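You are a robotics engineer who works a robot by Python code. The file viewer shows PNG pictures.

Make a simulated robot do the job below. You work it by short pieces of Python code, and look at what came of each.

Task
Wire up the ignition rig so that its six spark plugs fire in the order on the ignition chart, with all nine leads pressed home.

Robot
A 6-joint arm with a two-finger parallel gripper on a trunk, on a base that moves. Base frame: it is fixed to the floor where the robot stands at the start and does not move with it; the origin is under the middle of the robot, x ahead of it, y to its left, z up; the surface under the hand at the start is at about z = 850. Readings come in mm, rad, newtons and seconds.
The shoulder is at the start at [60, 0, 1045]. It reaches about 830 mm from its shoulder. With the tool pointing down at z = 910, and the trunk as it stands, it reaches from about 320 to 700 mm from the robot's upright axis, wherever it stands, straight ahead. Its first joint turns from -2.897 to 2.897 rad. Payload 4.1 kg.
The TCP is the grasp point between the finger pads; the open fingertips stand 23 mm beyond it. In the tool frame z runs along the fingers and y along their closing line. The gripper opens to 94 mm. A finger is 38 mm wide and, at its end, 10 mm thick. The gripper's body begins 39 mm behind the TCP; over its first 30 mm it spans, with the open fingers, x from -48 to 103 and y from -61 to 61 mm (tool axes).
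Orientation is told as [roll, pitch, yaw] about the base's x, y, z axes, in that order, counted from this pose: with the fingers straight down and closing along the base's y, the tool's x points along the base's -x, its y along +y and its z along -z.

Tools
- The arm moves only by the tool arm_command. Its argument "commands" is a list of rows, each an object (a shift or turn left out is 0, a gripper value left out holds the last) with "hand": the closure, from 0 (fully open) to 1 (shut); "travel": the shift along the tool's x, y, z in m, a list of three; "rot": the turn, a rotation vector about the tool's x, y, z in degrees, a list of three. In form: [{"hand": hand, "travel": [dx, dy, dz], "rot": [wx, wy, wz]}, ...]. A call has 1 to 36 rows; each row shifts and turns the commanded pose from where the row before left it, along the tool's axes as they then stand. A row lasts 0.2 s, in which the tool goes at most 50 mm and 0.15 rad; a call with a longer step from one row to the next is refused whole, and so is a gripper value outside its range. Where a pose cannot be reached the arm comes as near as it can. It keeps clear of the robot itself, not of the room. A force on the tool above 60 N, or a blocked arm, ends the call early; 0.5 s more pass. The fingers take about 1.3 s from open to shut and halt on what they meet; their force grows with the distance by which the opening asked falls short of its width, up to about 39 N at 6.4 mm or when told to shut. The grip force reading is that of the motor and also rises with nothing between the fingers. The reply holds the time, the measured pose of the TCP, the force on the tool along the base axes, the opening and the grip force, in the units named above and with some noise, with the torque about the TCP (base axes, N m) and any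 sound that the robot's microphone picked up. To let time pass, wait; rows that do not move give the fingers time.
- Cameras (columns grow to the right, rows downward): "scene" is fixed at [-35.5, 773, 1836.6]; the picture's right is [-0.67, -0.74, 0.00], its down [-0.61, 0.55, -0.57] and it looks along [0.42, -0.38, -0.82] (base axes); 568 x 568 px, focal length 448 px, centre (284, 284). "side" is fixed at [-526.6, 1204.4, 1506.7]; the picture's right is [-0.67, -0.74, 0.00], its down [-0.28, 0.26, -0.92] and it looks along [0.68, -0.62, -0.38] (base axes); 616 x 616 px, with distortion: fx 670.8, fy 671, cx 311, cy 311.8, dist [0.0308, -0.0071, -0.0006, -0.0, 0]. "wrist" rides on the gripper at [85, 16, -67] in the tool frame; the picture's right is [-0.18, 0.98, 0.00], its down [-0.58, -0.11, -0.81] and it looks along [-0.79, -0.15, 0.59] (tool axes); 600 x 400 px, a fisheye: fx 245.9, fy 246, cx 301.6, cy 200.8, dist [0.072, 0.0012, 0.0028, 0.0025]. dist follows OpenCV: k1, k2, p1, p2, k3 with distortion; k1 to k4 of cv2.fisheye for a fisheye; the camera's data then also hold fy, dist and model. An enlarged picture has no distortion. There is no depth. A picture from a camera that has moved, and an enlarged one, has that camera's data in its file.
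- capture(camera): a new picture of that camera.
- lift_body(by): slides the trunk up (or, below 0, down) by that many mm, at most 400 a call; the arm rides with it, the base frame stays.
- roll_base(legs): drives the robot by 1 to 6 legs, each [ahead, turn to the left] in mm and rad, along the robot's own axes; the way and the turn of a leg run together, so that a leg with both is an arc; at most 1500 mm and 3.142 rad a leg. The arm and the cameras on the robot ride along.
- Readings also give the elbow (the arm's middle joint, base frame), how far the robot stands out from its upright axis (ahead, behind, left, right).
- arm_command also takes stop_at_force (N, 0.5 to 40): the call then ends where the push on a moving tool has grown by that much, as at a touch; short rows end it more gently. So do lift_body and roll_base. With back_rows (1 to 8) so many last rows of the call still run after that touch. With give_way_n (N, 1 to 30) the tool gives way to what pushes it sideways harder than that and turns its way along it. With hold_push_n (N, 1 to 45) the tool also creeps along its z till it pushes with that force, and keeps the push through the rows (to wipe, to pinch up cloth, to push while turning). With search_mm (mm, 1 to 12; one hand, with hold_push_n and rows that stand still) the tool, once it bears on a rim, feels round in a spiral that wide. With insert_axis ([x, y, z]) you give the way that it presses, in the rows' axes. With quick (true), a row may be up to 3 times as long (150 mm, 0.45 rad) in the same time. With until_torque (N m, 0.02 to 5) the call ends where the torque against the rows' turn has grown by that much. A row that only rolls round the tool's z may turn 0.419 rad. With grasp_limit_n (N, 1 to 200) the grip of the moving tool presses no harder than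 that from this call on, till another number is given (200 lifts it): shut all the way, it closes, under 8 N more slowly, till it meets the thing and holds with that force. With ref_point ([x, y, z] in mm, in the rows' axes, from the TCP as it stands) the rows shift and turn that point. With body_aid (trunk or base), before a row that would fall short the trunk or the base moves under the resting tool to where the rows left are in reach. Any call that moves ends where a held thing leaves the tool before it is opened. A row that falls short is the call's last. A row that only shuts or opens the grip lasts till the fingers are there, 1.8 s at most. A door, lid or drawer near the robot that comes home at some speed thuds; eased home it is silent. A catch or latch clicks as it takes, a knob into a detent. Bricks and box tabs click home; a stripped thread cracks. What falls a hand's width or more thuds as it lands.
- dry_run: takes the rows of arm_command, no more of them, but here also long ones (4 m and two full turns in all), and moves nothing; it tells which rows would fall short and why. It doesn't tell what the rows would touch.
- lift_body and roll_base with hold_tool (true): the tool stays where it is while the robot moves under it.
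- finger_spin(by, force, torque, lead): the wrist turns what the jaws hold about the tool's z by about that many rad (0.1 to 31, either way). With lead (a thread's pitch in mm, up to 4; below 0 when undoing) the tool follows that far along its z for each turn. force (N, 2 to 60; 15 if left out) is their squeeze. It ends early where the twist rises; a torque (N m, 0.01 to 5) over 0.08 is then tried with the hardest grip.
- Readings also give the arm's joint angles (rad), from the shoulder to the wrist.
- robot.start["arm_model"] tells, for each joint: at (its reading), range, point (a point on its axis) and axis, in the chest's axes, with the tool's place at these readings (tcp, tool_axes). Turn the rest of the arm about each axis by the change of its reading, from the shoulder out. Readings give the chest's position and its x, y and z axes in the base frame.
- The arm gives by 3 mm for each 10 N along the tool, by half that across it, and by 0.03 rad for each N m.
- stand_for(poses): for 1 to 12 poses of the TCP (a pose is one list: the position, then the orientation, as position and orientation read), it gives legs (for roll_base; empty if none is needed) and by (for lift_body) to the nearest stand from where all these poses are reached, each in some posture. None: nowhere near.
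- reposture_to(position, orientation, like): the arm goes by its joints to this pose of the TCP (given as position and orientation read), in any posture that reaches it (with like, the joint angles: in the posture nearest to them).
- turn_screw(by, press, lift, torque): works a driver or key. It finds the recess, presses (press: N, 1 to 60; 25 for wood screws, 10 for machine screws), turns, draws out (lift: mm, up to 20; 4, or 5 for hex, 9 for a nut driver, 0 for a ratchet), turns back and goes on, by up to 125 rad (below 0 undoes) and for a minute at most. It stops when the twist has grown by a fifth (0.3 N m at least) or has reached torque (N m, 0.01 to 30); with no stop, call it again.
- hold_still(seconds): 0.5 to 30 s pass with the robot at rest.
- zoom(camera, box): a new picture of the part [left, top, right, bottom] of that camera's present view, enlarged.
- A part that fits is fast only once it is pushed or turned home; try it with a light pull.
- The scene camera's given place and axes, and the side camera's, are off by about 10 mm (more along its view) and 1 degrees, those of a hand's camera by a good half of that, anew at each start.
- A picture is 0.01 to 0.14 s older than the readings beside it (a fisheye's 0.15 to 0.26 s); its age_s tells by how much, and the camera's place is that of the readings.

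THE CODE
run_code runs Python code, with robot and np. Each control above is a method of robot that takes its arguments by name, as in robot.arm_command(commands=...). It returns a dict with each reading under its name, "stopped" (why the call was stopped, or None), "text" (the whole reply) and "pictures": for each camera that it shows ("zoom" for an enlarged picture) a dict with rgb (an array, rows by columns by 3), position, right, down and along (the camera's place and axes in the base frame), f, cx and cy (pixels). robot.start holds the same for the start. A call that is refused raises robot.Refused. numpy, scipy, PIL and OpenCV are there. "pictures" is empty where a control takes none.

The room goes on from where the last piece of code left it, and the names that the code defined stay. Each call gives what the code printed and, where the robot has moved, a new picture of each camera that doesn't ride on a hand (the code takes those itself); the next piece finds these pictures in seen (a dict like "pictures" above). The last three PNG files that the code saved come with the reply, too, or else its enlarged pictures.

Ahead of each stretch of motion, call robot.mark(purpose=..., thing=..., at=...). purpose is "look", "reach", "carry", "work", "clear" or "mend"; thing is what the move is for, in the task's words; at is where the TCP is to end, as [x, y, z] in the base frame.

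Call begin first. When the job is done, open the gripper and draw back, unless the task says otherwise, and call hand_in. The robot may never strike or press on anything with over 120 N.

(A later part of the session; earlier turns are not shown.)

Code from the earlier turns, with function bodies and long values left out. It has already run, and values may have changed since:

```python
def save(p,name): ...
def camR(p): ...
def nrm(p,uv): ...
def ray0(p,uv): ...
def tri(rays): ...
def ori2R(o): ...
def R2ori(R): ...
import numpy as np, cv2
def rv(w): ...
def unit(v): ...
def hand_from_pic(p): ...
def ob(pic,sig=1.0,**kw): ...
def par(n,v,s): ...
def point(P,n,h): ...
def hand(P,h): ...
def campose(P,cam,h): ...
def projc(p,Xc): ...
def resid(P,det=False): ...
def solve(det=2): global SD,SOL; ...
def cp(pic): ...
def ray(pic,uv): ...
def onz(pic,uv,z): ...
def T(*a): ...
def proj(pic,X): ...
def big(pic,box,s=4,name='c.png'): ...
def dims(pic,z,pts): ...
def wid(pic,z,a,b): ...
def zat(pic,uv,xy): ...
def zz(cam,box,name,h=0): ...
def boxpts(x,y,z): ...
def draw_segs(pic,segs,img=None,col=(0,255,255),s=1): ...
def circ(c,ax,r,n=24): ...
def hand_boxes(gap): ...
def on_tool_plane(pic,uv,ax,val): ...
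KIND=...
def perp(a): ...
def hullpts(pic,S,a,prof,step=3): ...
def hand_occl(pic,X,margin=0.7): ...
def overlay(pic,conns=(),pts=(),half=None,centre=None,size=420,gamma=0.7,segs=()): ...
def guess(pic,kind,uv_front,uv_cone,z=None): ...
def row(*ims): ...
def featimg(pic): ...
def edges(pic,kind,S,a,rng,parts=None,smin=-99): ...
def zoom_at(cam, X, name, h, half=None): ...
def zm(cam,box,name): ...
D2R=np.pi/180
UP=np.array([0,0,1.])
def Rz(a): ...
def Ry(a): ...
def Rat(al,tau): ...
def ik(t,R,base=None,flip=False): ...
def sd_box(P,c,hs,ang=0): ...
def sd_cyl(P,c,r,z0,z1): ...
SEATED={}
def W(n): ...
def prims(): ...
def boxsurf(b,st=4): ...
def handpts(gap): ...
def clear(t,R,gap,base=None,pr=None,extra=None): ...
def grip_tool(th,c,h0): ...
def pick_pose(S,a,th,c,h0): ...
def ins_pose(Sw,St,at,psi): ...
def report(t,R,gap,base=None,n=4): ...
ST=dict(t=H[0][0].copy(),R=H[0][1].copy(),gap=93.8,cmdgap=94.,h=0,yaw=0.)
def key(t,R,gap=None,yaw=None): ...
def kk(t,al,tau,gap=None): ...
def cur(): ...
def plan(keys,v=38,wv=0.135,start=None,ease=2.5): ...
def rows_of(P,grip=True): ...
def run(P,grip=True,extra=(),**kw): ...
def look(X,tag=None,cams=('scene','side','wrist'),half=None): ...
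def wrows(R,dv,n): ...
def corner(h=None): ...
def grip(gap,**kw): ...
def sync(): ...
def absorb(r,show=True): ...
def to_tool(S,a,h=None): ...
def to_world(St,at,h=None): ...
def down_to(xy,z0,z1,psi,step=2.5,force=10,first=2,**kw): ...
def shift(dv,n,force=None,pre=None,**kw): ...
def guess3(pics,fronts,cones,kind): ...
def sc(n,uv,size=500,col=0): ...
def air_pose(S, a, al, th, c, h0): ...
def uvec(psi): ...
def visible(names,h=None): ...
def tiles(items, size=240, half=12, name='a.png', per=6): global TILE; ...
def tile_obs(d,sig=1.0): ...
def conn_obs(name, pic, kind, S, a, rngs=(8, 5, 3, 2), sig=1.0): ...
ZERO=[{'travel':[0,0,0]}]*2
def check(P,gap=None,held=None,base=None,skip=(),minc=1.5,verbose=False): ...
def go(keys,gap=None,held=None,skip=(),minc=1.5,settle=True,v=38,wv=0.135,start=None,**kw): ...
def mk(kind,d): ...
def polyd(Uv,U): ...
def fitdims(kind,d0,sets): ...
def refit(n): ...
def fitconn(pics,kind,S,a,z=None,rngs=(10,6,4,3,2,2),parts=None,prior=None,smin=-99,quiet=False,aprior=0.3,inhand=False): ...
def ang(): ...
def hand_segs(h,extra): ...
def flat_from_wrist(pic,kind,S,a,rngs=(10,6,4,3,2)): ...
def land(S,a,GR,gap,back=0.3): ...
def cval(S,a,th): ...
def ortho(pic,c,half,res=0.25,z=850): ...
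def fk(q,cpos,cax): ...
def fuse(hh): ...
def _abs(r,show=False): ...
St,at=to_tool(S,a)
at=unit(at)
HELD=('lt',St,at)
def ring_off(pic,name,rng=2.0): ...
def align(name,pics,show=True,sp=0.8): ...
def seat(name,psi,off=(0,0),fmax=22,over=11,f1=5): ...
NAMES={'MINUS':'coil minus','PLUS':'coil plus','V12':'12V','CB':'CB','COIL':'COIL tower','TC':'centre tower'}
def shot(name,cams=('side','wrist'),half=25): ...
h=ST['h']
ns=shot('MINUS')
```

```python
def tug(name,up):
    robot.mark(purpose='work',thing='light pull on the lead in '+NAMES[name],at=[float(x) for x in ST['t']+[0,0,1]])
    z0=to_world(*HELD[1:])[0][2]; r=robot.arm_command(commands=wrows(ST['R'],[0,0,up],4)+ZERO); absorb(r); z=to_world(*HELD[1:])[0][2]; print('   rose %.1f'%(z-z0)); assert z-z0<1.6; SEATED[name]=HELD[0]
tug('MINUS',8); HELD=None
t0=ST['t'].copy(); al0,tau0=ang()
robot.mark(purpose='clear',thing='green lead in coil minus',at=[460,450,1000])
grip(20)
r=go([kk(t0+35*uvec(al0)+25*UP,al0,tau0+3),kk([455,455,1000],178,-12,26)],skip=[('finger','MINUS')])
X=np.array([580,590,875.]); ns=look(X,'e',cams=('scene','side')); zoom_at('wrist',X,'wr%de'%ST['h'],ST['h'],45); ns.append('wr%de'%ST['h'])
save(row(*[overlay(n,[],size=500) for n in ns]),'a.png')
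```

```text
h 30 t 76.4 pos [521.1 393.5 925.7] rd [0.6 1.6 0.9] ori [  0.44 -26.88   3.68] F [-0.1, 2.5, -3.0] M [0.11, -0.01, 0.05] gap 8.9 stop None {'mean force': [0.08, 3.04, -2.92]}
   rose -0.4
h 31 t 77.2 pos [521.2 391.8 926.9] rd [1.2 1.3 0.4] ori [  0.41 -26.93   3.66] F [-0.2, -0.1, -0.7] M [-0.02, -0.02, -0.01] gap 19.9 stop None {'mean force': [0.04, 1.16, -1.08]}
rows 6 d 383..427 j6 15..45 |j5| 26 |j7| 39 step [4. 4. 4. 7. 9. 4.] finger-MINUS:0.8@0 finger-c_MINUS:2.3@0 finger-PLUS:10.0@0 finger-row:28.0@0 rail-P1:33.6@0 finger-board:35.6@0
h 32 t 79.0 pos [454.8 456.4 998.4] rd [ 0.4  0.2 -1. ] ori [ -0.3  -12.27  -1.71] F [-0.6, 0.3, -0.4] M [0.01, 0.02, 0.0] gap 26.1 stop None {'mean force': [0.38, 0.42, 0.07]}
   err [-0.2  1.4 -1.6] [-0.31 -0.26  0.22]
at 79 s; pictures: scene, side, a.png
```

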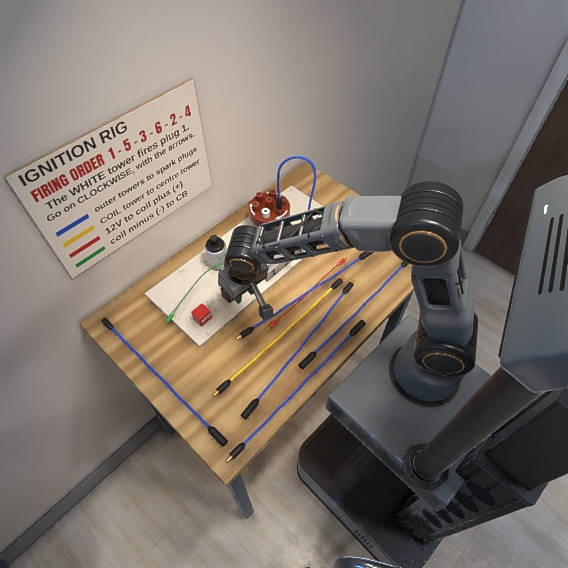

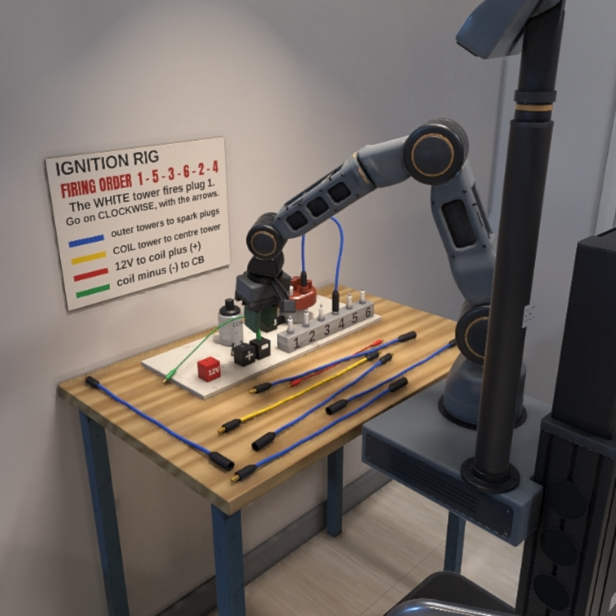

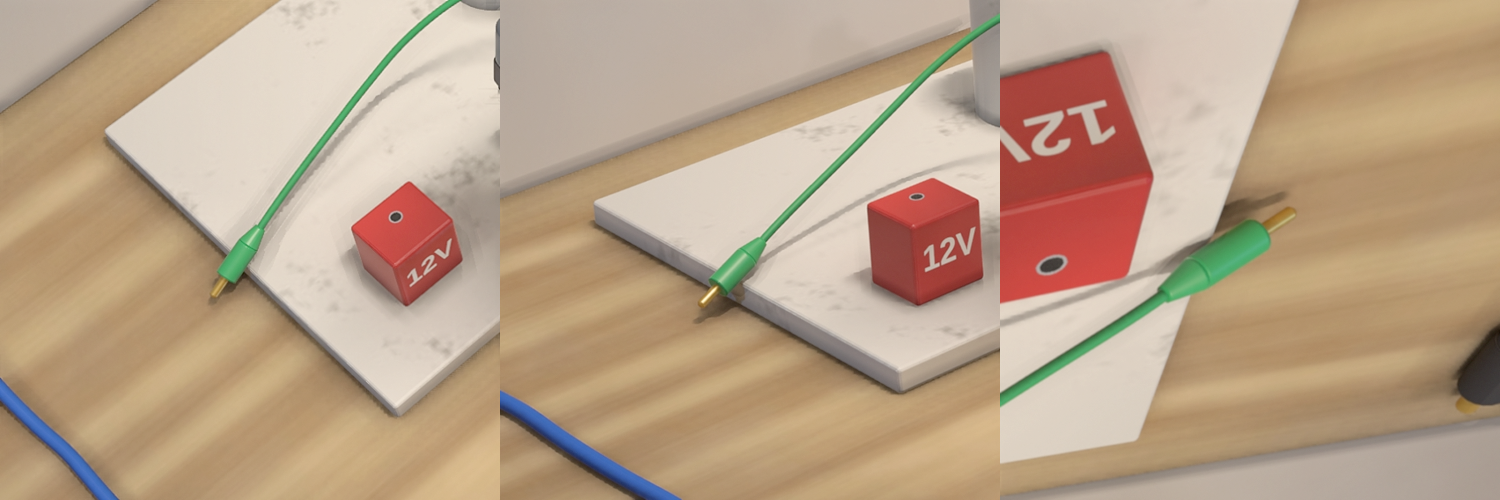

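```python
S,a=guess3(ns,[sc(ns[0],(212,298)),sc(ns[1],(700,306),col=1),sc(ns[2],(1295,211),col=2)],[sc(ns[0],(262,226)),sc(ns[1],(765,238),col=1),sc(ns[2],(1162,295),col=2)],'lt')
S,a=fitconn(ns,'lt',S,a,rngs=(6,4,3,2,2))
print('board left edge',T((ns[0],sc(ns[0],(105,131))),(ns[1],sc(ns[1],(594,204),col=1))),T((ns[0],sc(ns[0],(399,407))),(ns[1],sc(ns[1],(902,377),col=1))))
print('cable',[T((ns[0],sc(ns[0],p)),(ns[1],sc(ns[1],q,col=1))).round(0) for p,q in[((400,48),(930,70))]])
def roll_pose(S,a,rho,th,c,h0):
    U=unit(UP-a*a[2]); U=rv(a*rho*D2R)@U; t_=th*D2R
    z=np.sin(t_)*a-np.cos(t_)*U; x=np.cos(t_)*a+np.sin(t_)*U; R=np.c_[x,np.cross(z,x),z]; St,at=grip_tool(th,c,h0)
    return S-R@St,R,U
for GR in[(63,16,5),(60,16.5,6),(63,17.5,6.5),(66,15.5,6),(70,14,6)]:
    t,R,U=roll_pose(S,a,0,*GR); print(GR); report(t,R,22)
    for psi in(184,150):
        t2,R2=ins_pose(W('CB'),*grip_tool(*GR),psi); report(t2,R2,9.4)
```

```text
len 40.4
lt S [582.7 604.6 862. ] a [-0.16   0.9   -0.404] az 100.1 n [69, 79, 131] med 0.25 
board left edge [692.808 601.639 859.676] [475.421 583.945 856.651]
cable [array([594., 485., 922.])]
(63, 16, 5)
 t [586. 588. 894.] d 585 q [-20.  57.  65.  47.  58.  76.] [(1.9, 'finger', 'board'), (8.3, 'rail', 'V12'), (13.9, 'finger', 'table'), (24.4, 'finger', 'V12')]
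 t [623. 292. 928.] d 480 q [-2. 34. 98. -0. 21.  0.] [(2.0, 'finger', 'CB'), (8.4, 'cam', 'P1'), (10.8, 'rail', 'T1'), (14.9, 'finger', 'cap')]
 t [626. 304. 928.] d 501 q [ -8.  37.  93. -32.  34.  65.] [(0.9, 'finger', 'CB'), (12.2, 'cam', 'c_MINUS'), (16.7, 'rail', 'coil'), (17.5, 'finger', 'cap')]
(60, 16.5, 6)
 t [585. 589. 893.] d 587 q [-21.  57.  65.  43.  57.  80.] [(1.2, 'finger', 'board'), (9.7, 'rail', 'V12'), (13.2, 'finger', 'table'), (24.4, 'finger', 'V12')]
 t [623. 292. 927.] d 472 q [ -2.  33. 100.  -0.  16.   0.] [(0.8, 'finger', 'CB'), (8.1, 'cam', 'P1'), (10.5, 'rail', 'T1'), (14.9, 'finger', 'cap')]
 t [626. 304. 927.] d 495 q [ -9.  37.  94. -39.  32.  72.] [(-0.1, 'finger', 'CB'), (5.6, 'cam', 'c_MINUS'), (15.6, 'rail', 'coil'), (16.9, 'finger', 'cap')]
(63, 17.5, 6.5)
 t [586. 586. 893.] d 585 q [-20.  57.  66.  47.  58.  76.] [(1.1, 'finger', 'board'), (7.8, 'rail', 'V12'), (13.1, 'finger', 'table'), (24.5, 'finger', 'V12')]
 t [624. 292. 929.] d 482 q [-2. 34. 98. -0. 21.  0.] [(2.7, 'finger', 'CB'), (7.2, 'cam', 'P1'), (11.5, 'rail', 'T1'), (14.8, 'finger', 'cap')]
 t [627. 304. 929.] d 502 q [ -8.  37.  92. -32.  34.  65.] [(1.4, 'finger', 'CB'), (13.8, 'cam', 'c_MINUS'), (16.6, 'finger', 'cap'), (17.2, 'rail', 'coil')]
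(66, 15.5, 6)
 t [586. 587. 893.] d 584 q [-20.  58.  66.  51.  58.  73.] [(0.8, 'finger', 'board'), (5.6, 'rail', 'V12'), (12.8, 'finger', 'table'), (24.3, 'finger', 'V12')]
 t [624. 292. 929.] d 491 q [-2. 35. 95. -0. 26.  0.] [(2.9, 'finger', 'CB'), (9.0, 'cam', 'P1'), (10.8, 'rail', 'T1'), (14.8, 'finger', 'cap')]
 t [627. 303. 929.] d 509 q [ -8.  38.  90. -26.  36.  59.] [(1.6, 'finger', 'CB'), (16.9, 'finger', 'cap'), (17.9, 'rail', 'coil'), (19.2, 'cam', 'c_MINUS')]
(70, 14, 6)
 t [586. 586. 892.] d 582 q [-19.  58.  67.  55.  59.  69.] [(0.2, 'finger', 'board'), (4.2, 'rail', 'V12'), (12.2, 'finger', 'table'), (24.2, 'finger', 'V12')]
 t [625. 292. 929.] d 503 q [-2. 36. 92. -0. 32.  0.] [(3.6, 'finger', 'CB'), (10.1, 'rail', 'T1'), (14.7, 'finger', 'cap'), (14.9, 'cam', 'P1')]
 t [628. 303. 929.] d 519 q [ -7.  39.  88. -20.  40.  53.] [(2.6, 'finger', 'CB'), (16.9, 'finger', 'cap'), (19.7, 'rail', 'coil'), (23.9, 'rail', 'T1')]
at 79 s; pictures: none, as the robot has not moved
```

```python
GR=(62,15.3,5.2); t,R,U=roll_pose(S,a,0,*GR)
robot.mark(purpose='reach',thing='green lead free plug',at=[float(x) for x in t])
r=go([kk([535,545,985],130,18,24),key(t+22*U,R,22)])
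ns=look(S-8*a,'e',half=50)
S1,a1=fitconn(ns[1:],'lt',S,a,rngs=(6,4,3,2),aprior=0.05)
save(row(*[overlay(n,[('lt',S1,a1)],size=400,centre=S-8*a,half=30) for n in ns]),'a.png')
```

```text
rows 15 d 427..589 j6 44..73 |j5| 45 |j7| 80 step [1. 4. 6. 6. 5. 4.] finger-board:21.6@15 finger-V12:23.9@12 rail-V12:28.0@15 finger-table:33.5@15 motor-V12:43.6@15 motor-board:58.2@15
h 33 t 82.5 pos [584.4 597.7 914.4] rd [1.7 1.1 0.4] ori [  0.03  38.23 -80.  ] F [0.6, -0.1, -0.4] M [-0.01, 0.0, -0.02] gap 22.0 stop None {'mean force': [0.52, 0.4, -0.11]}
   err [ 0.5 -0.5  1. ] [ 0.08 -0.01 -0.11]
lt S [582.7 603.5 862.7] a [-0.158  0.889 -0.431] az 100.1 n [73, 250] med 0.19
at 83 s; pictures: scene, side, a.png
```

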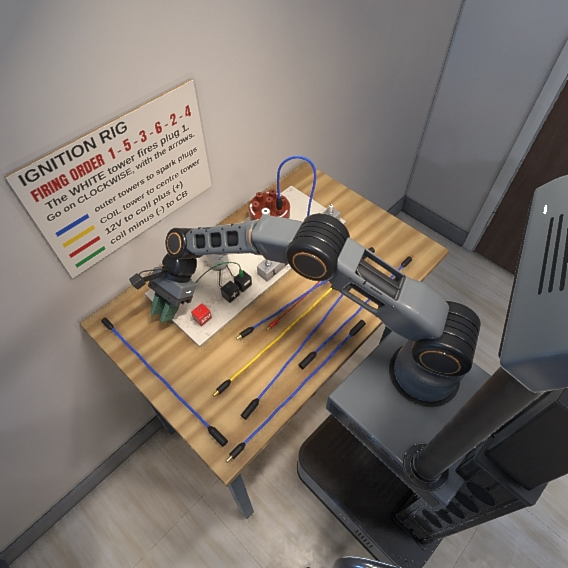

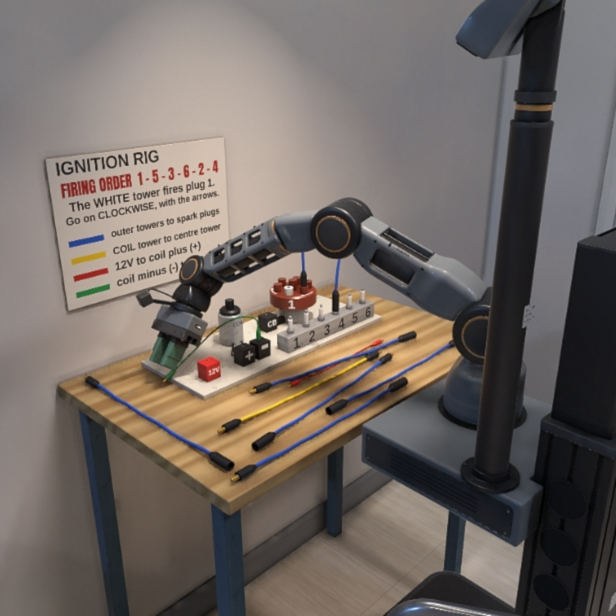

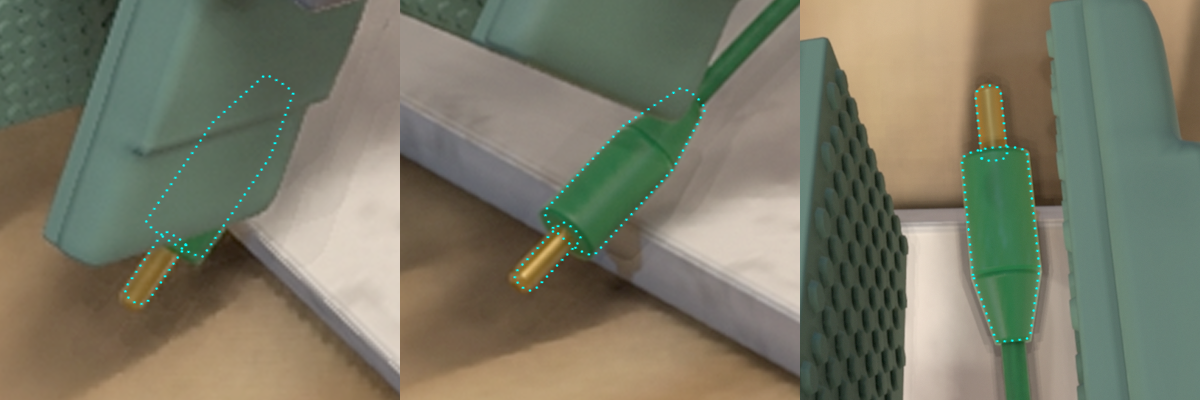

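```python
KIND['lt']['parts']=mk('lt',[5.1,18.2,10.2,2.4,2.0,11.3,1.2]); KIND['lt'].update(L=18.2,tip=11.2)
S,a=fitconn(ns[1:]+['sc32e','si32e'],'lt',S,a,rngs=(4,3,2),aprior=0.05)
t,R,U=roll_pose(S,a,0,*GR)
r=go([key(t,R,20)],v=6,minc=0.3,stop_at_force=4)
print('c,h0,y',cval(S,a,62))
ns=look(S-8*a,'e',half=50)
S1,a1=fitconn(ns,'lt',S,a,rngs=(5,4,3,2),aprior=0.05); print('c,h0,y',cval(S1,a1,62))
save(row(*[overlay(n,[('lt',S1,a1)],size=400,centre=S-8*a,half=30) for n in ns]),'a.png')
```

```text
lt S [582.6 604.3 862.4] a [-0.156  0.895 -0.418] az 99.9 n [74, 222, 70, 81] med 0.46 
rows 6 d 586..588 j6 57..59 |j5| 45 |j7| 80 step [0. 0. 0. 0. 0. 0.] finger-board:2.1@6 rail-V12:9.6@6 finger-table:14.1@6 finger-V12:25.1@6 motor-V12:39.1@6 motor-board:39.8@6
h 34 t 84.6 pos [585.1 589.7 893.9] rd [ 1.4  0.8 -0.5] ori [  0.04  37.59 -80.23] F [-0.3, 0.3, -0.1] M [-0.02, -0.01, -0.01] gap 19.9 stop None {'mean force': [-0.11, -0.02, 0.05]}
   err [-0.1  0.1 -0. ] [ 0.33  0.02 -0.12]
c,h0,y (np.float64(15.0), np.float64(5.1), np.float64(-0.0))
lt S [582.4 604.4 862.7] a [-0.162  0.895 -0.416] az 100.3 n [7, 48, 298] med 0.3 
c,h0,y (np.float64(15.1), np.float64(5.5), np.float64(-0.2))
at 85 s; pictures: scene, side, a.png
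```

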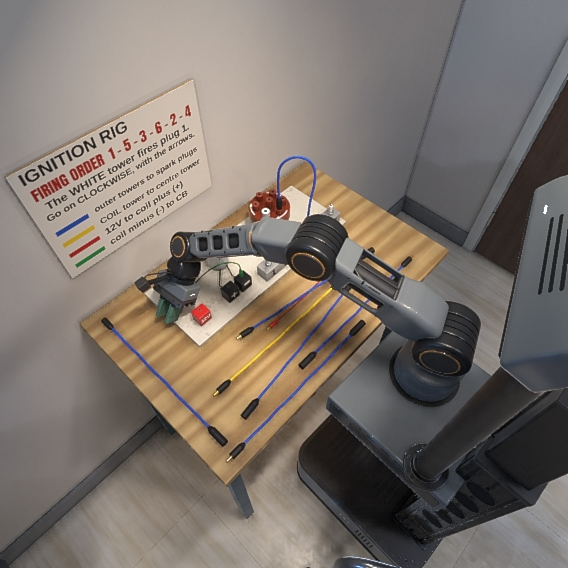

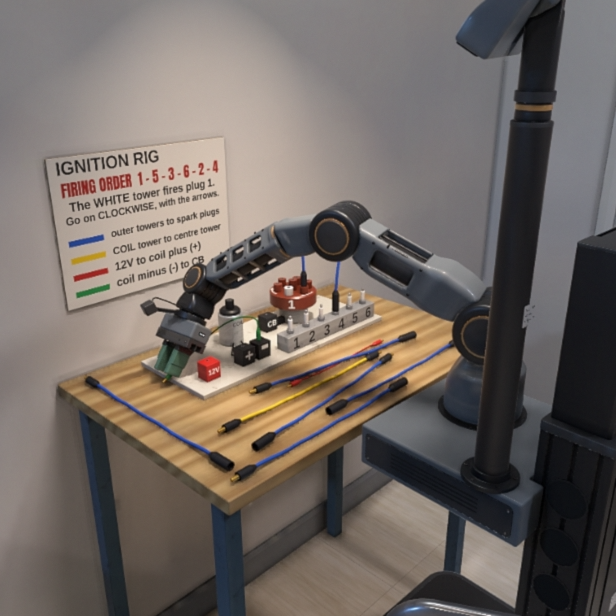

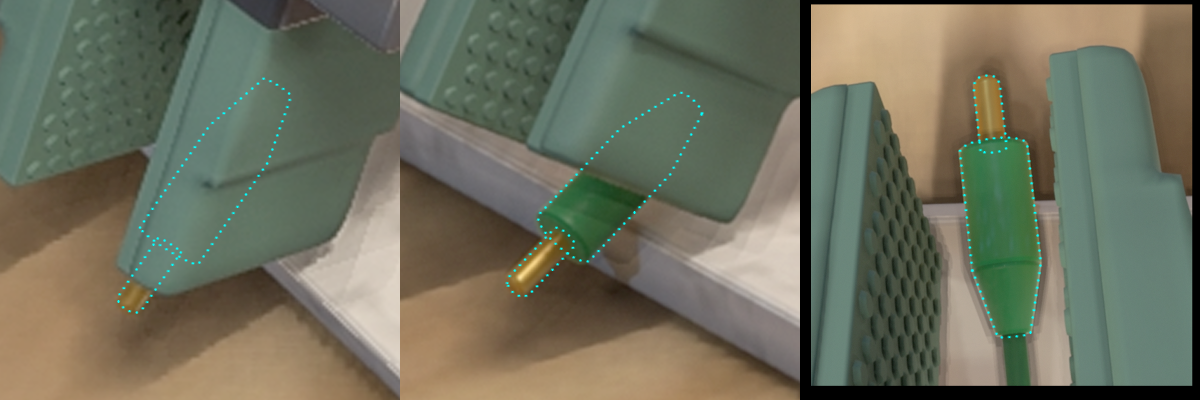

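```python
def take(kind,S,a):
    global HELD,St,at
    St,at=to_tool(S,a); St[1]=0; at[1]=0; at=unit(at); HELD=(kind,St,at); r=grip(0)
    assert abs(r['finger_gap']-{'lt':9.2,'ht':14.6,'boot':16.2}[kind])<1.0,'odd gap'
take('lt',(S+S1)/2,unit(a+a1))
t,R=ins_pose(W('CB')+(11.2+6)*UP,St,at,184); t0=ST['t'].copy(); al0,tau0=ang()
robot.mark(purpose='carry',thing='green lead plug to CB',at=[float(x) for x in t])
keys=[kk(t0+[-8,-8,45],al0+3,tau0-6),kk([505,470,1005],145,0),kk([510,345,1025],180,-18),kk(t+[-22,2,38],184,-26),key(t,R)]
r=go(keys,gap=9.4,held=HELD,wv=0.125,skip=[('held','board')])
ns=look(W('CB')+10*UP); d=align('CB',ns[1:])
```

```text
h 35 t 85.4 pos [585.2 589.8 893.8] rd [ 1.4  0.8 -0.5] ori [  0.04  37.59 -80.23] F [0.0, 0.7, 0.0] M [-0.01, 0.03, 0.0] gap 8.8 stop None {'mean force': [0.24, -0.3, 0.31]}
rows 21 d 426..586 j6 22..68 |j5| 45 |j7| 85 step [ 5.  6.  4.  7.  7. 10.] finger-board:2.0@0 held-board:3.5@0 held-CB:5.9@21 held-table:6.5@0 rail-V12:9.2@0 finger-table:14.0@0
h 36 t 90.1 pos [622.7 290.6 944.2] rd [1.1 0.4 0.2] ori [ -0.43 -27.61   4.37] F [-0.6, 1.4, 0.3] M [-0.01, 0.04, 0.01] gap 8.8 stop None {'mean force': [-0.34, 0.4, -0.6]}
   err [-0.3 -0.9  0.3] [-0.39  0.11  0.17]
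si36 hole mm [0.   0.05] tip mm [0.07 0.28]
wr36 hole mm [-1.5 -0.6] tip mm [0.01 0.05]
hole_eff - W [ 1.22 -1.37 -1.14]  move [ 1.56 -0.27 -8.37]
at 90 s; pictures: scene, side, a.png
```

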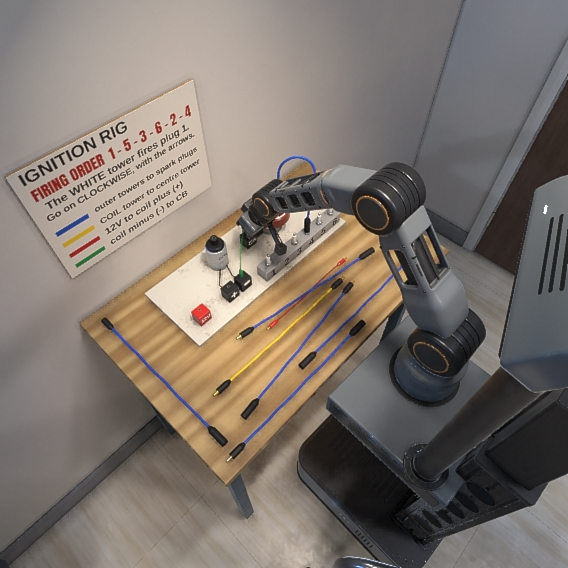

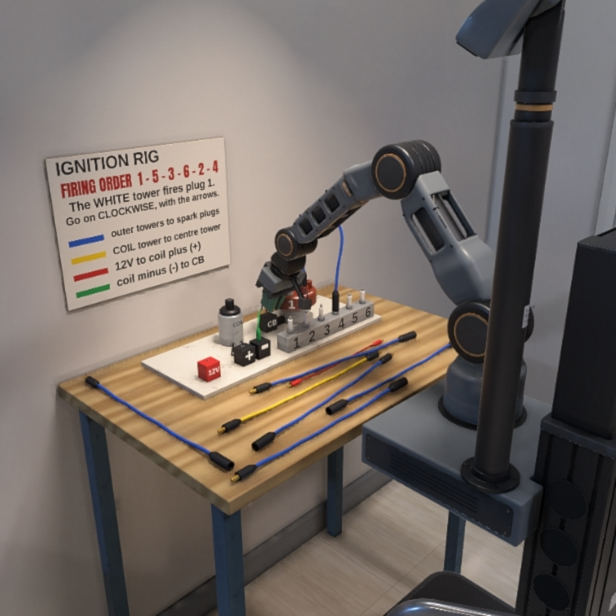

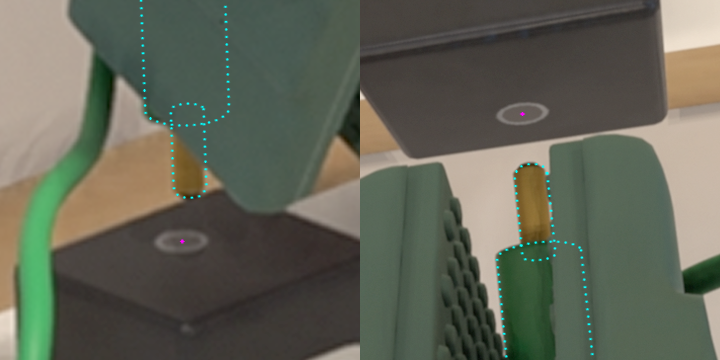

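```python
def seat(name,psi,off=(0,0),fmax=22,over=11,f1=7):
    k,St,at=HELD; hole=W(name); xy=hole[:2]+np.array(off)[:2]
    zs=hole[2]-(29.2 if k=='boot' else 0); depth=29.2 if k=='boot' else KIND[k]['tip']
    robot.mark(purpose='work',thing='press lead end home in '+NAMES[name],at=[float(x) for x in ins_pose(np.r_[xy,zs],St,at,psi)[0]])
    z1=zs+{'boot':9,'ht':6.5,'lt':4.5}[k]
    r=down_to(xy,zs+depth+2.5,z1,psi,step=3 if k=='boot' else 2,force=f1)
    S=to_world(St,at)[0]
    if S[2]>zs+depth-{'boot':12,'ht':2.2,'lt':2.0}[k]: print('DID NOT ENTER'); return False
    return press(name,S[2] if r['stopped'] else z1,fmax,over,np.array(r['wrist_force']))
def press(name,zc,fmax,over,F=np.zeros(3)):
    k,St,at=HELD; zs=W(name)[2]-(29.2 if k=='boot' else 0); d=zc-zs+over
    r=shift([0,0,-d],int(np.ceil(d/2.2)),force=fmax,pre=np.r_[np.clip(F[:2]*0.25,-1,1)*(np.abs(F[:2])>1.2),0])
    ST['over']=0 if r['stopped'] else to_world(St,at)[0][2]-(zc-d); print('   seat z target %.1f over %.1f'%(zs,ST['over']))
    return 'heard' in r
def close_up(name):
    h=ST['h']; ns=look(W(name)+8*UP,cams=('scene','side')); zoom_at('wrist',W(name),'wz%d'%h,h,35); ns.append('wz%d'%h)
    b=name[0]=='P' and name!='PLUS'
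    save(row(*[overlay(n,centre=W(name)+(-22 if b else 3)*UP,half=22 if b else 13,size=340,gamma=0.55) for n in ns]),'a.png')
ok=seat('CB',184,off=(1.1,-1.4),fmax=17,over=7); close_up('CB')
```

```text
h 37 t 91.9 pos [624.6 291.3 934. ] rd [ 1.2  0.7 -0.4] ori [  0.01 -28.16   3.68] F [-1.2, 0.6, 3.0] M [0.08, 0.01, 0.06] gap 8.8 stop None {}
   err [0.5 1.2 2.8] [ 0.04 -0.41 -0.31]
   S [646.9 292.8 907.6]
h 38 t 93.6 pos [623.7 290.6 926.5] rd [0.7 0.4 0.7] ori [  0.24 -28.23   3.75] F [-3.4, 1.4, 12.3] M [0.04, -0.16, 0.04] gap 8.8 stop None {'heard': 'snap'}
   S [646.1 292.3 900.2]
   seat z target 900.1 over 7.0
at 94 s; pictures: scene, side, a.png
```

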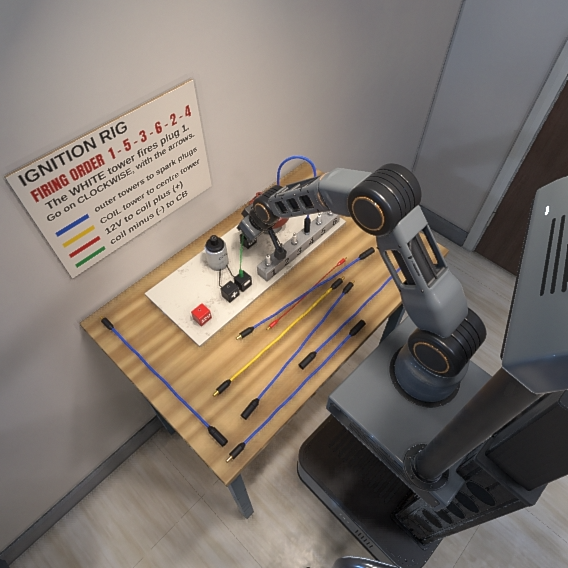

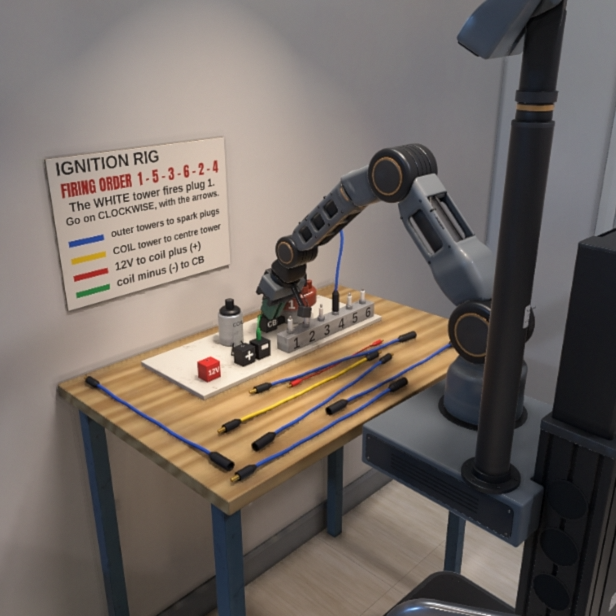

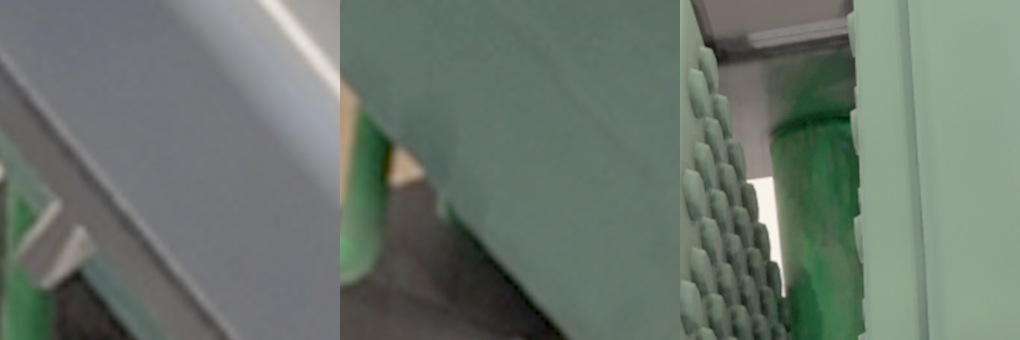

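```python
tug('CB',ST['over']+0.8); HELD=None
t0=ST['t'].copy(); al0,tau0=ang()
S,a=refit('Bb'); a=unit([a[0],a[1],0]); S[2]=858.4; GR=(45,30,7.6); CURK='boot'
t,R,al=pick_pose(S,a,*GR); report(t,R,36)
robot.mark(purpose='clear',thing='green lead in CB',at=[520,285,1015])
grip(19)
robot.mark(purpose='reach',thing='blue lead boot for spark plug 1',at=[float(x) for x in t])
r=go([kk(t0+22*uvec(al0)+35*UP,al0,tau0+2),kk([500,270,1020],195,-8,28),kk(t+[10,45,95],250,30,36),kk(t+[0,0,24],al,GR[0])],skip=[('finger','CB')])
ns=look(S-20*a,'e',cams=('wrist',),half=70); S,a,C=flat_from_wrist(ns[0],'boot',S,a)
zz('side',[215,270,318,373],'tmp',ST['h'])
save(row(overlay(ns[0],[('boot',S,a)],size=400),overlay('tmp',size=400)),'a.png')
```

```text
h 39 t 94.9 pos [624.4 291.7 927. ] rd [1.7 0.1 0.8] ori [  0.21 -27.23   3.8 ] F [-2.0, 0.6, -5.0] M [0.04, 0.13, 0.04] gap 8.8 stop None {'mean force': [-2.08, 1.66, -3.75]}
   rose 0.1
 t [394.  83. 880.] d 342 q [ 10.  28. 130. -72.  48. -31.] [(0.8, 'finger', 'table'), (29.4, 'motor', 'table'), (39.7, 'rail', 'table'), (65.9, 'neck', 'table')]
h 40 t 96.1 pos [624.5 291.5 927. ] rd [1.8 0.2 1. ] ori [  0.24 -27.19   3.73] F [-0.4, 0.0, -0.3] M [-0.01, -0.02, 0.01] gap 18.9 stop None {'mean force': [-0.12, 0.02, -0.14]}
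rows 18 d 340..481 j6 21..64 |j5| 69 |j7| 54 step [ 1.  6.  3. 12.  8.  7.] finger-CB:0.8@0 finger-c_CB:4.4@0 cam-P1:6.8@0 rail-T1:9.1@0 finger-cap:9.9@0 cam-P2:18.4@0
h 41 t 100.2 pos [393.2  81.2 904.6] rd [0.8 1.1 0.4] ori [-0.99 44.9  85.82] F [0.0, 0.1, -0.2] M [-0.01, 0.02, 0.0] gap 35.6 stop None {'mean force': [0.54, 0.07, -0.23]}
   err [-0.9 -1.6  0.1] [ 0.06 -0.71  0.22]
flat [391.1  49.5 858.4] fit z 863.2 len 42.5 az -94.2 shift [-0.8 -0.6  0. ]
at 100 s; pictures: scene, side, a.png
```

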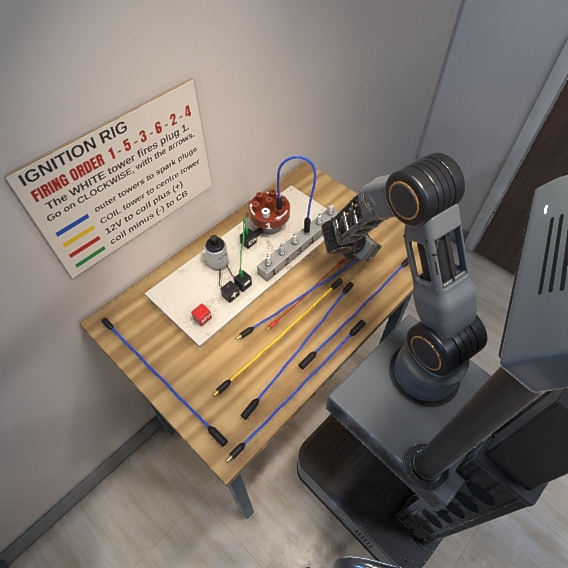

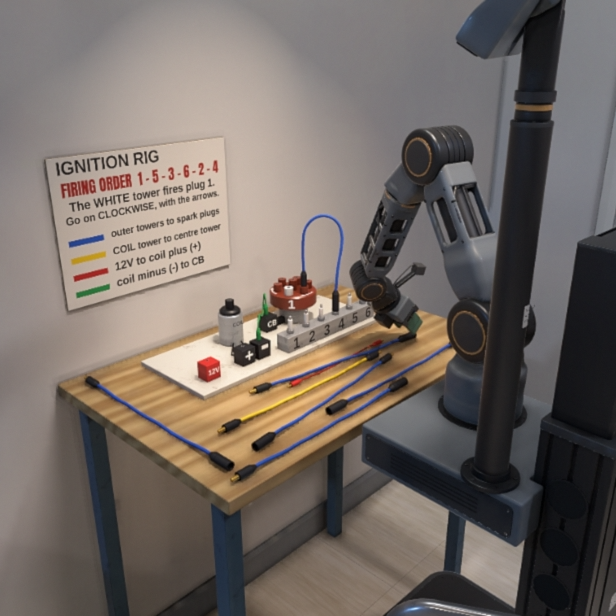

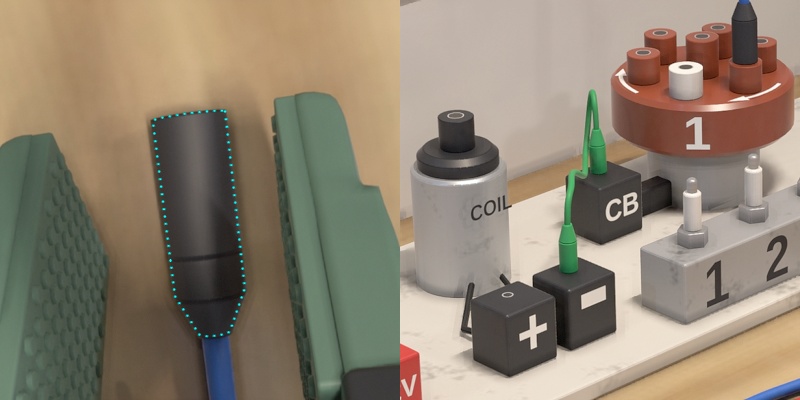

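```python
KIND['boot']['parts']=mk('boot',[8.45,41.7,10,3.9]); KIND['boot']['L']=41.7
def descend(S,a,GR,gap,**kw):
    t,R,al=pick_pose(S,a,*GR); al+=360*np.round((ang()[0]-al)/360)
    r=go([kk(t,al,GR[0],gap)],v=6,minc=0.2,stop_at_force=3.5,**kw); print('corner',corner().round(1),'c,h0,y',cval(S,a,GR[0])); return r
GR=(45,30,7.3); descend(S,a,GR,30); take('boot',S,a)
PSI=222; t,R=ins_pose(W('P1')+9*UP,St,at,PSI); t0=ST['t'].copy(); al0,tau0=ang()
robot.mark(purpose='carry',thing='blue lead boot to spark plug 1',at=[float(x) for x in t])
keys=[kk(t0+[0,10,50],al0-2,tau0-6),kk([425,195,1000],248,0),kk(t+[-25,-22,20],PSI+3,-38),key(t,R)]
r=go(keys,gap=16.2,held=HELD)
ns=look(W('P1')+12*UP); d=align('P1',ns)
```

```text
rows 7 d 338..343 j6 48..48 |j5| 72 |j7| 35 step [0. 1. 0. 0. 0. 1.] finger-table:1.1@7 motor-table:29.7@7 rail-table:40.0@7 neck-table:66.2@7 rail-board:66.4@7 rail-row:73.6@7
h 42 t 102.2 pos [393.5  83.  880.2] rd [1.5 1.2 0.3] ori [-0.18 45.14 85.32] F [-0.4, -0.4, 0.1] M [0.0, -0.01, -0.01] gap 31.0 stop None {'mean force': [0.25, 0.28, -0.26]}
   err [ 0.   0.8 -0.6] [-0.15 -0.12 -0.32]
corner [393.4  80.1 850.5] c,h0,y (np.float64(30.7), np.float64(7.9), np.float64(-0.2))
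h 43 t 103.2 pos [393.5  83.  880.1] rd [1.5 1.3 0.2] ori [-0.18 45.14 85.32] F [0.5, 0.2, 0.2] M [0.01, -0.01, 0.02] gap 16.7 stop None {'mean force': [-0.11, -0.33, -0.19]}
rows 16 d 343..387 j6 32..54 |j5| 80 |j7| 116 step [ 2.  6.  2. 15.  4. 12.] held-table:-0.2@0 finger-table:0.3@0 held-P1:9.6@16 finger-P1:20.1@16 finger-P2:23.1@16 motor-table:28.8@0
h 44 t 106.9 pos [510.5 304.4 982.2] rd [ 1.9  0.4 -0.2] ori [  0.44 -44.51  41.59] F [-0.5, -0.2, -0.8] M [-0.03, 0.04, 0.02] gap 16.1 stop None {'mean force': [0.76, 0.13, -0.54]}
   err [1.5 0.  1.1] [ 0.    0.47 -0.1 ]
sc44 hole mm [-0.21  1.84] tip mm [0.29 0.69]
si44 hole mm [-0.37  0.54] tip mm [0.45 0.32]
wr44 hole mm [-0.31  1.12] tip mm [-0.17  0.45]
hole_eff - W [0.4  0.48 0.14]  move [-0.9   0.47 -9.84]
at 107 s; pictures: scene, side, a.png
```

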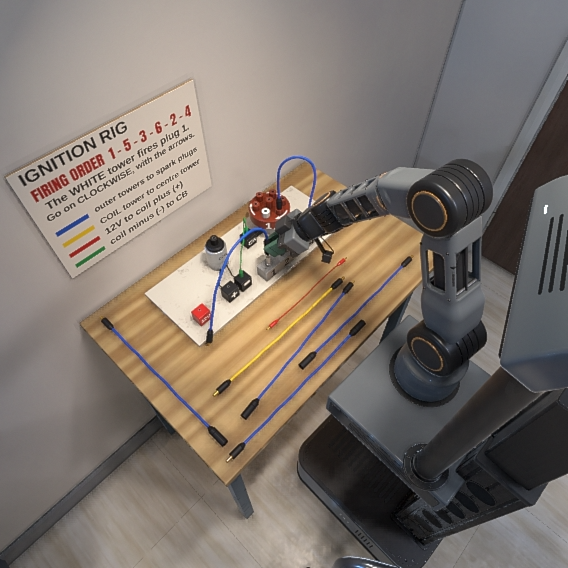

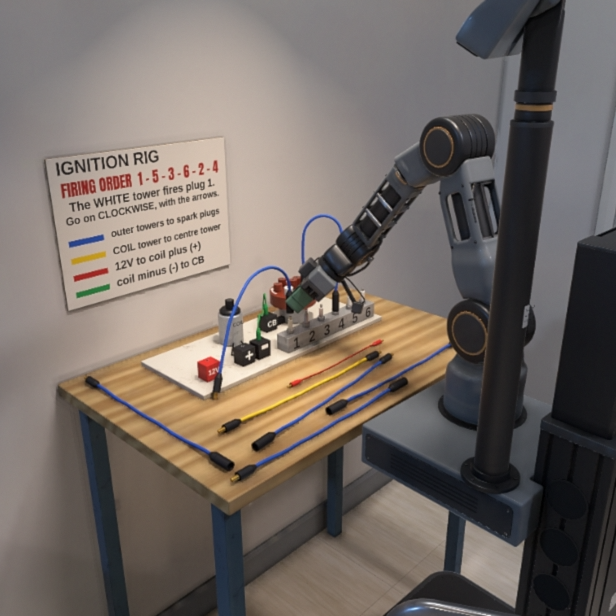

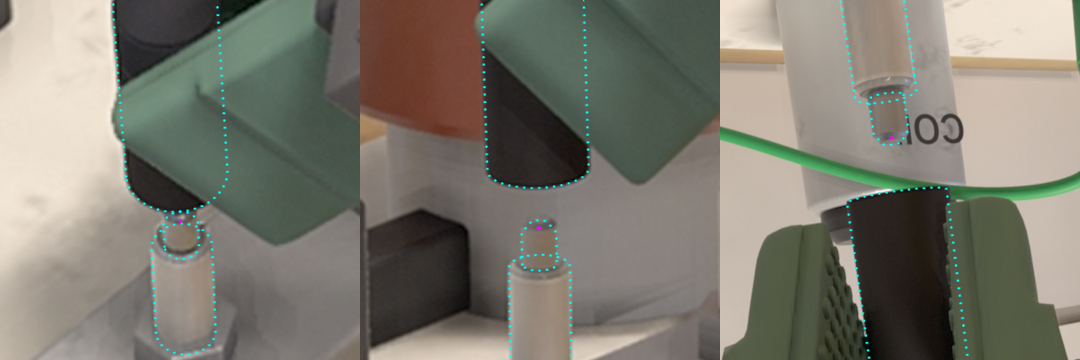

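```python
def refit_held(pics,aprior=0.06):
    global HELD,St,at
    k=HELD[0]; Sg,ag=fitconn(pics,k,*to_world(St,at),rngs=(5,4,3,2),inhand=True,aprior=aprior); print('was',St.round(2),at.round(3))
    s2,a2=to_tool(Sg,ag); s2[1]=0; a2[1]=0; St=s2; at=unit(a2); HELD=(k,St,at)
refit_held(ns); d=align('P1',ns,show=False)
ok=seat('P1',PSI,off=d,fmax=24,over=10); close_up('P1')
```

```text
boot S [526.3 318.4 948.8] a [-0.013 -0.013 -1.   ] az 225.1 n [33, 61, 82] med 0.26 ('tool', array([ 8.311, -0.206, 38.592]), array([ 0.714, -0.007,  0.7  ]))
was [ 8.26  0.   39.19] [0.705 0.    0.709]
sc44 hole mm [-0.21  1.84] tip mm [-0.04  0.98]
si44 hole mm [-0.37  0.54] tip mm [0.07 0.64]
wr44 hole mm [-0.31  1.12] tip mm [-0.14  0.04]
hole_eff - W [0.18 0.22 0.56]  move [-0.78  0.52 -9.81]
h 45 t 109.7 pos [509.  304.8 950.5] rd [1.6 0.2 0.3] ori [ -0.41 -45.86  42.15] F [1.2, -0.3, 2.3] M [-0.02, -0.11, -0.05] gap 16.1 stop None {}
   err [-0.2  0.2 -0.7] [-0.01 -0.42 -0.14]
   S [525.4 319.3 917.7]
h 46 t 112.5 pos [509.4 304.7 941.5] rd [ 0.9  0.1 -0.4] ori [ -0.31 -46.22  42.39] F [-1.7, -1.3, 2.5] M [0.02, -0.02, -0.01] gap 16.1 stop stopped in row 10: the force on the tool changed by as much as was asked; the commanded pose now lies on the row's line, as far along as the tool got {'heard': 'snap', 'stopped in row 10': "the force on the tool changed by as much as was asked; the commanded pose now lies on the row's line, as far along as the tool got"}
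   S [525.8 319.5 908.8]
   seat z target 909.3 over 0.0
at 113 s; pictures: scene, side, a.png
```

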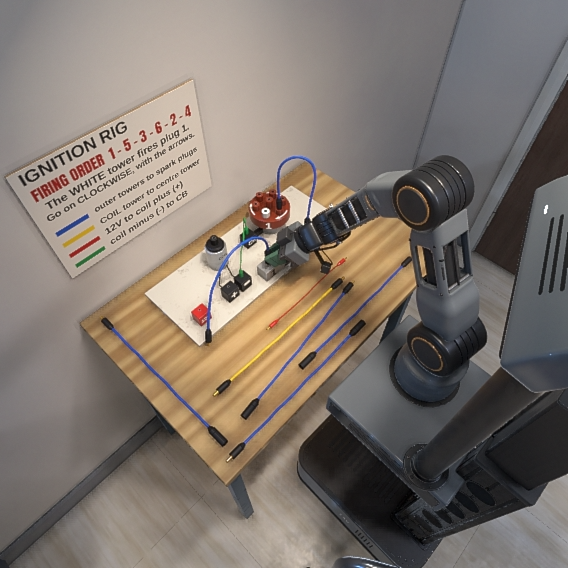

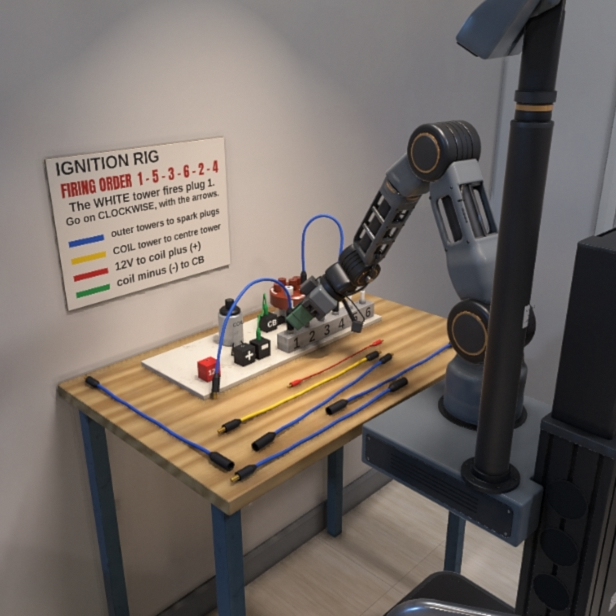

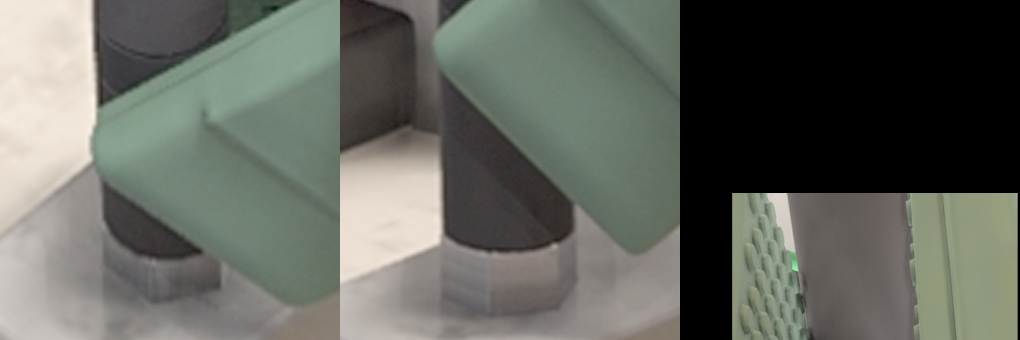

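```python
tug('P1',2.8); HELD=None
robot.mark(purpose='clear',thing='boot on spark plug 1',at=[float(x) for x in ST['t']+35*uvec(PSI)+15*UP])
grip(27)
X=np.array([465,560,880.]); ns=look(X,'e',cams=('scene','side'),half=40)
save(row(*[overlay(n,[],size=500) for n in ns]),'a.png')
```

```text
h 47 t 113.8 pos [508.9 304.2 941.5] rd [ 1.6  0.7 -0.2] ori [ -0.3  -45.58  42.38] F [-0.2, -0.7, -4.7] M [-0.02, 0.05, -0.01] gap 16.1 stop None {'mean force': [-0.45, -0.52, -3.16]}
   rose -0.2
h 48 t 114.8 pos [508.6 303.7 943.7] rd [1.3 0.7 0. ] ori [ -0.38 -45.67  42.43] F [0.7, -0.6, -0.1] M [0.0, -0.02, 0.0] gap 27.3 stop None {'mean force': [0.07, 0.22, -2.37]}
at 115 s; pictures: scene, side, a.png
```

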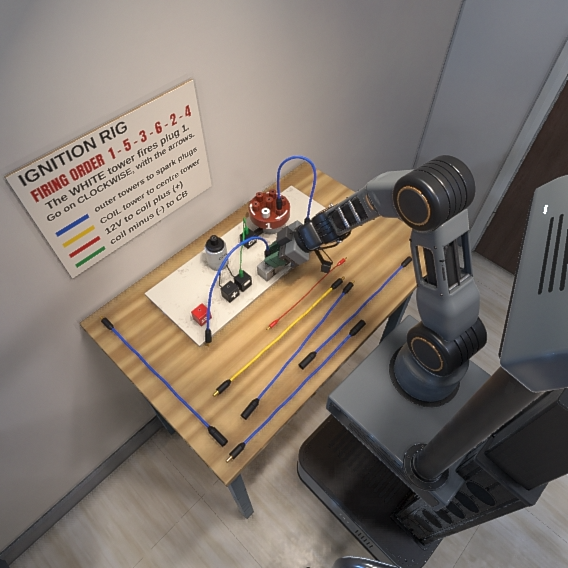

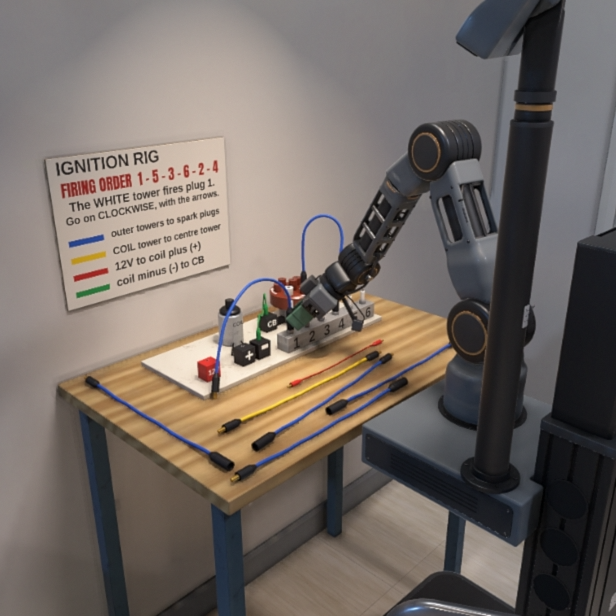

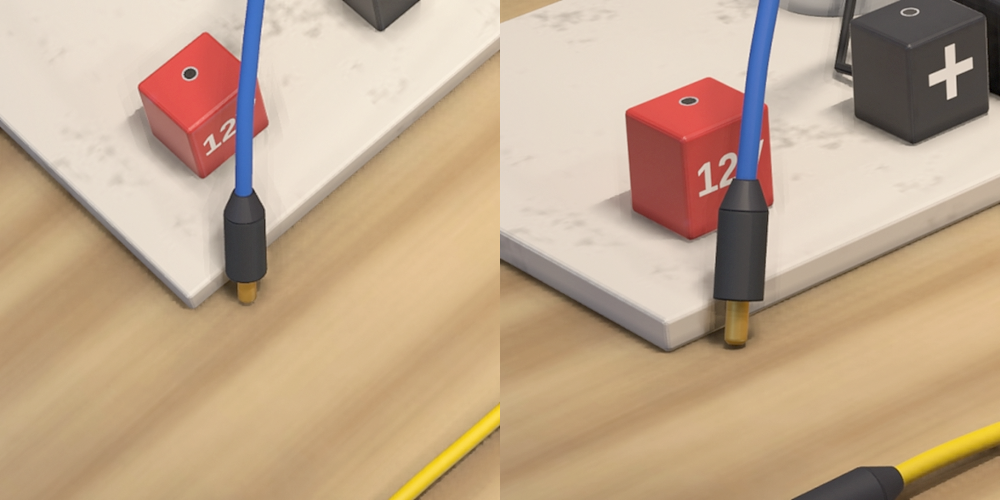

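```python
def fit_free(ns,kind,tips,cones,size=500):
    S,a=guess3(ns,[sc(n,uv,size,i) for i,(n,uv) in enumerate(zip(ns,tips))],[sc(n,uv,size,i) for i,(n,uv) in enumerate(zip(ns,cones))],kind)
    return fitconn(ns,kind,S,a,rngs=(6,4,3,2,2))
S,a=fit_free(ns,'ht',[(246,299),(736,343)],[(245,191),(746,180)])
GR=(55,24,12)
for al in(140,160,180):
    t,R,U=air_pose(S,a,al,*GR); report(t,R,36); print('   ',np.degrees(R2ori(R)).round(0))
for psi in(64,80,95,110,124):
    t2,R2=ins_pose(W('T1'),*grip_tool(*GR),psi); report(t2,R2,22)
```

```text
len 51.3
ht S [467.6 563.2 863.8] a [-0.285  0.327 -0.901] az 131.0 n [93, 152] med 0.43 
 t [465. 562. 900.] d 488 q [-39.  36.  96. -13.  42.  91.] [(14.2, 'finger', 'board'), (18.3, 'finger', 'V12'), (21.8, 'finger', 'table'), (49.0, 'rail', 'V12')]
    [  4. -10. -41.]
 t [462. 557. 899.] d 446 q [-37.  31. 107. -10.  25.  69.] [(12.5, 'finger', 'board'), (16.5, 'finger', 'table'), (25.1, 'finger', 'V12'), (54.0, 'rail', 'V12')]
    [ 13. -12. -23.]
 t [461. 551. 897.] d 417 q [-33.  29. 114.  23.  12.  17.] [(7.3, 'finger', 'board'), (11.3, 'finger', 'table'), (24.1, 'finger', 'V12'), (49.3, 'rail', 'V12')]
    [ 21. -17.  -6.]
 t [638. 249. 990.] d 630 q [ -6.  59.  43. -29.  98. 125.] [(2.6, 'finger', 'T5'), (9.2, 'finger', 'T1'), (14.3, 'finger', 'TC'), (20.7, 'finger', 'c_T4')]
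 t [633. 251. 990.] d 601 q [ -7.  51.  59. -33.  84. 117.] [(8.1, 'finger', 'T5'), (9.2, 'finger', 'T1'), (17.1, 'finger', 'TC'), (17.1, 'finger', 'c_T4')]
 t [629. 251. 990.] d 571 q [ -8.  44.  71. -37.  73. 109.] [(9.2, 'finger', 'T1'), (12.8, 'finger', 'T5'), (13.2, 'finger', 'c_T4'), (19.0, 'cam', 'COIL')]
 t [625. 250. 990.] d 540 q [ -8.  38.  81. -40.  61. 100.] [(8.3, 'finger', 'c_T4'), (9.2, 'finger', 'T1'), (16.6, 'finger', 'T5'), (21.2, 'finger', 'cap')]
 t [621. 248. 990.] d 513 q [ -7.  33.  89. -43.  50.  91.] [(6.4, 'finger', 'c_T4'), (9.2, 'finger', 'T1'), (19.6, 'finger', 'T5'), (19.7, 'finger', 'T4')]
at 115 s; pictures: none, as the robot has not moved
```

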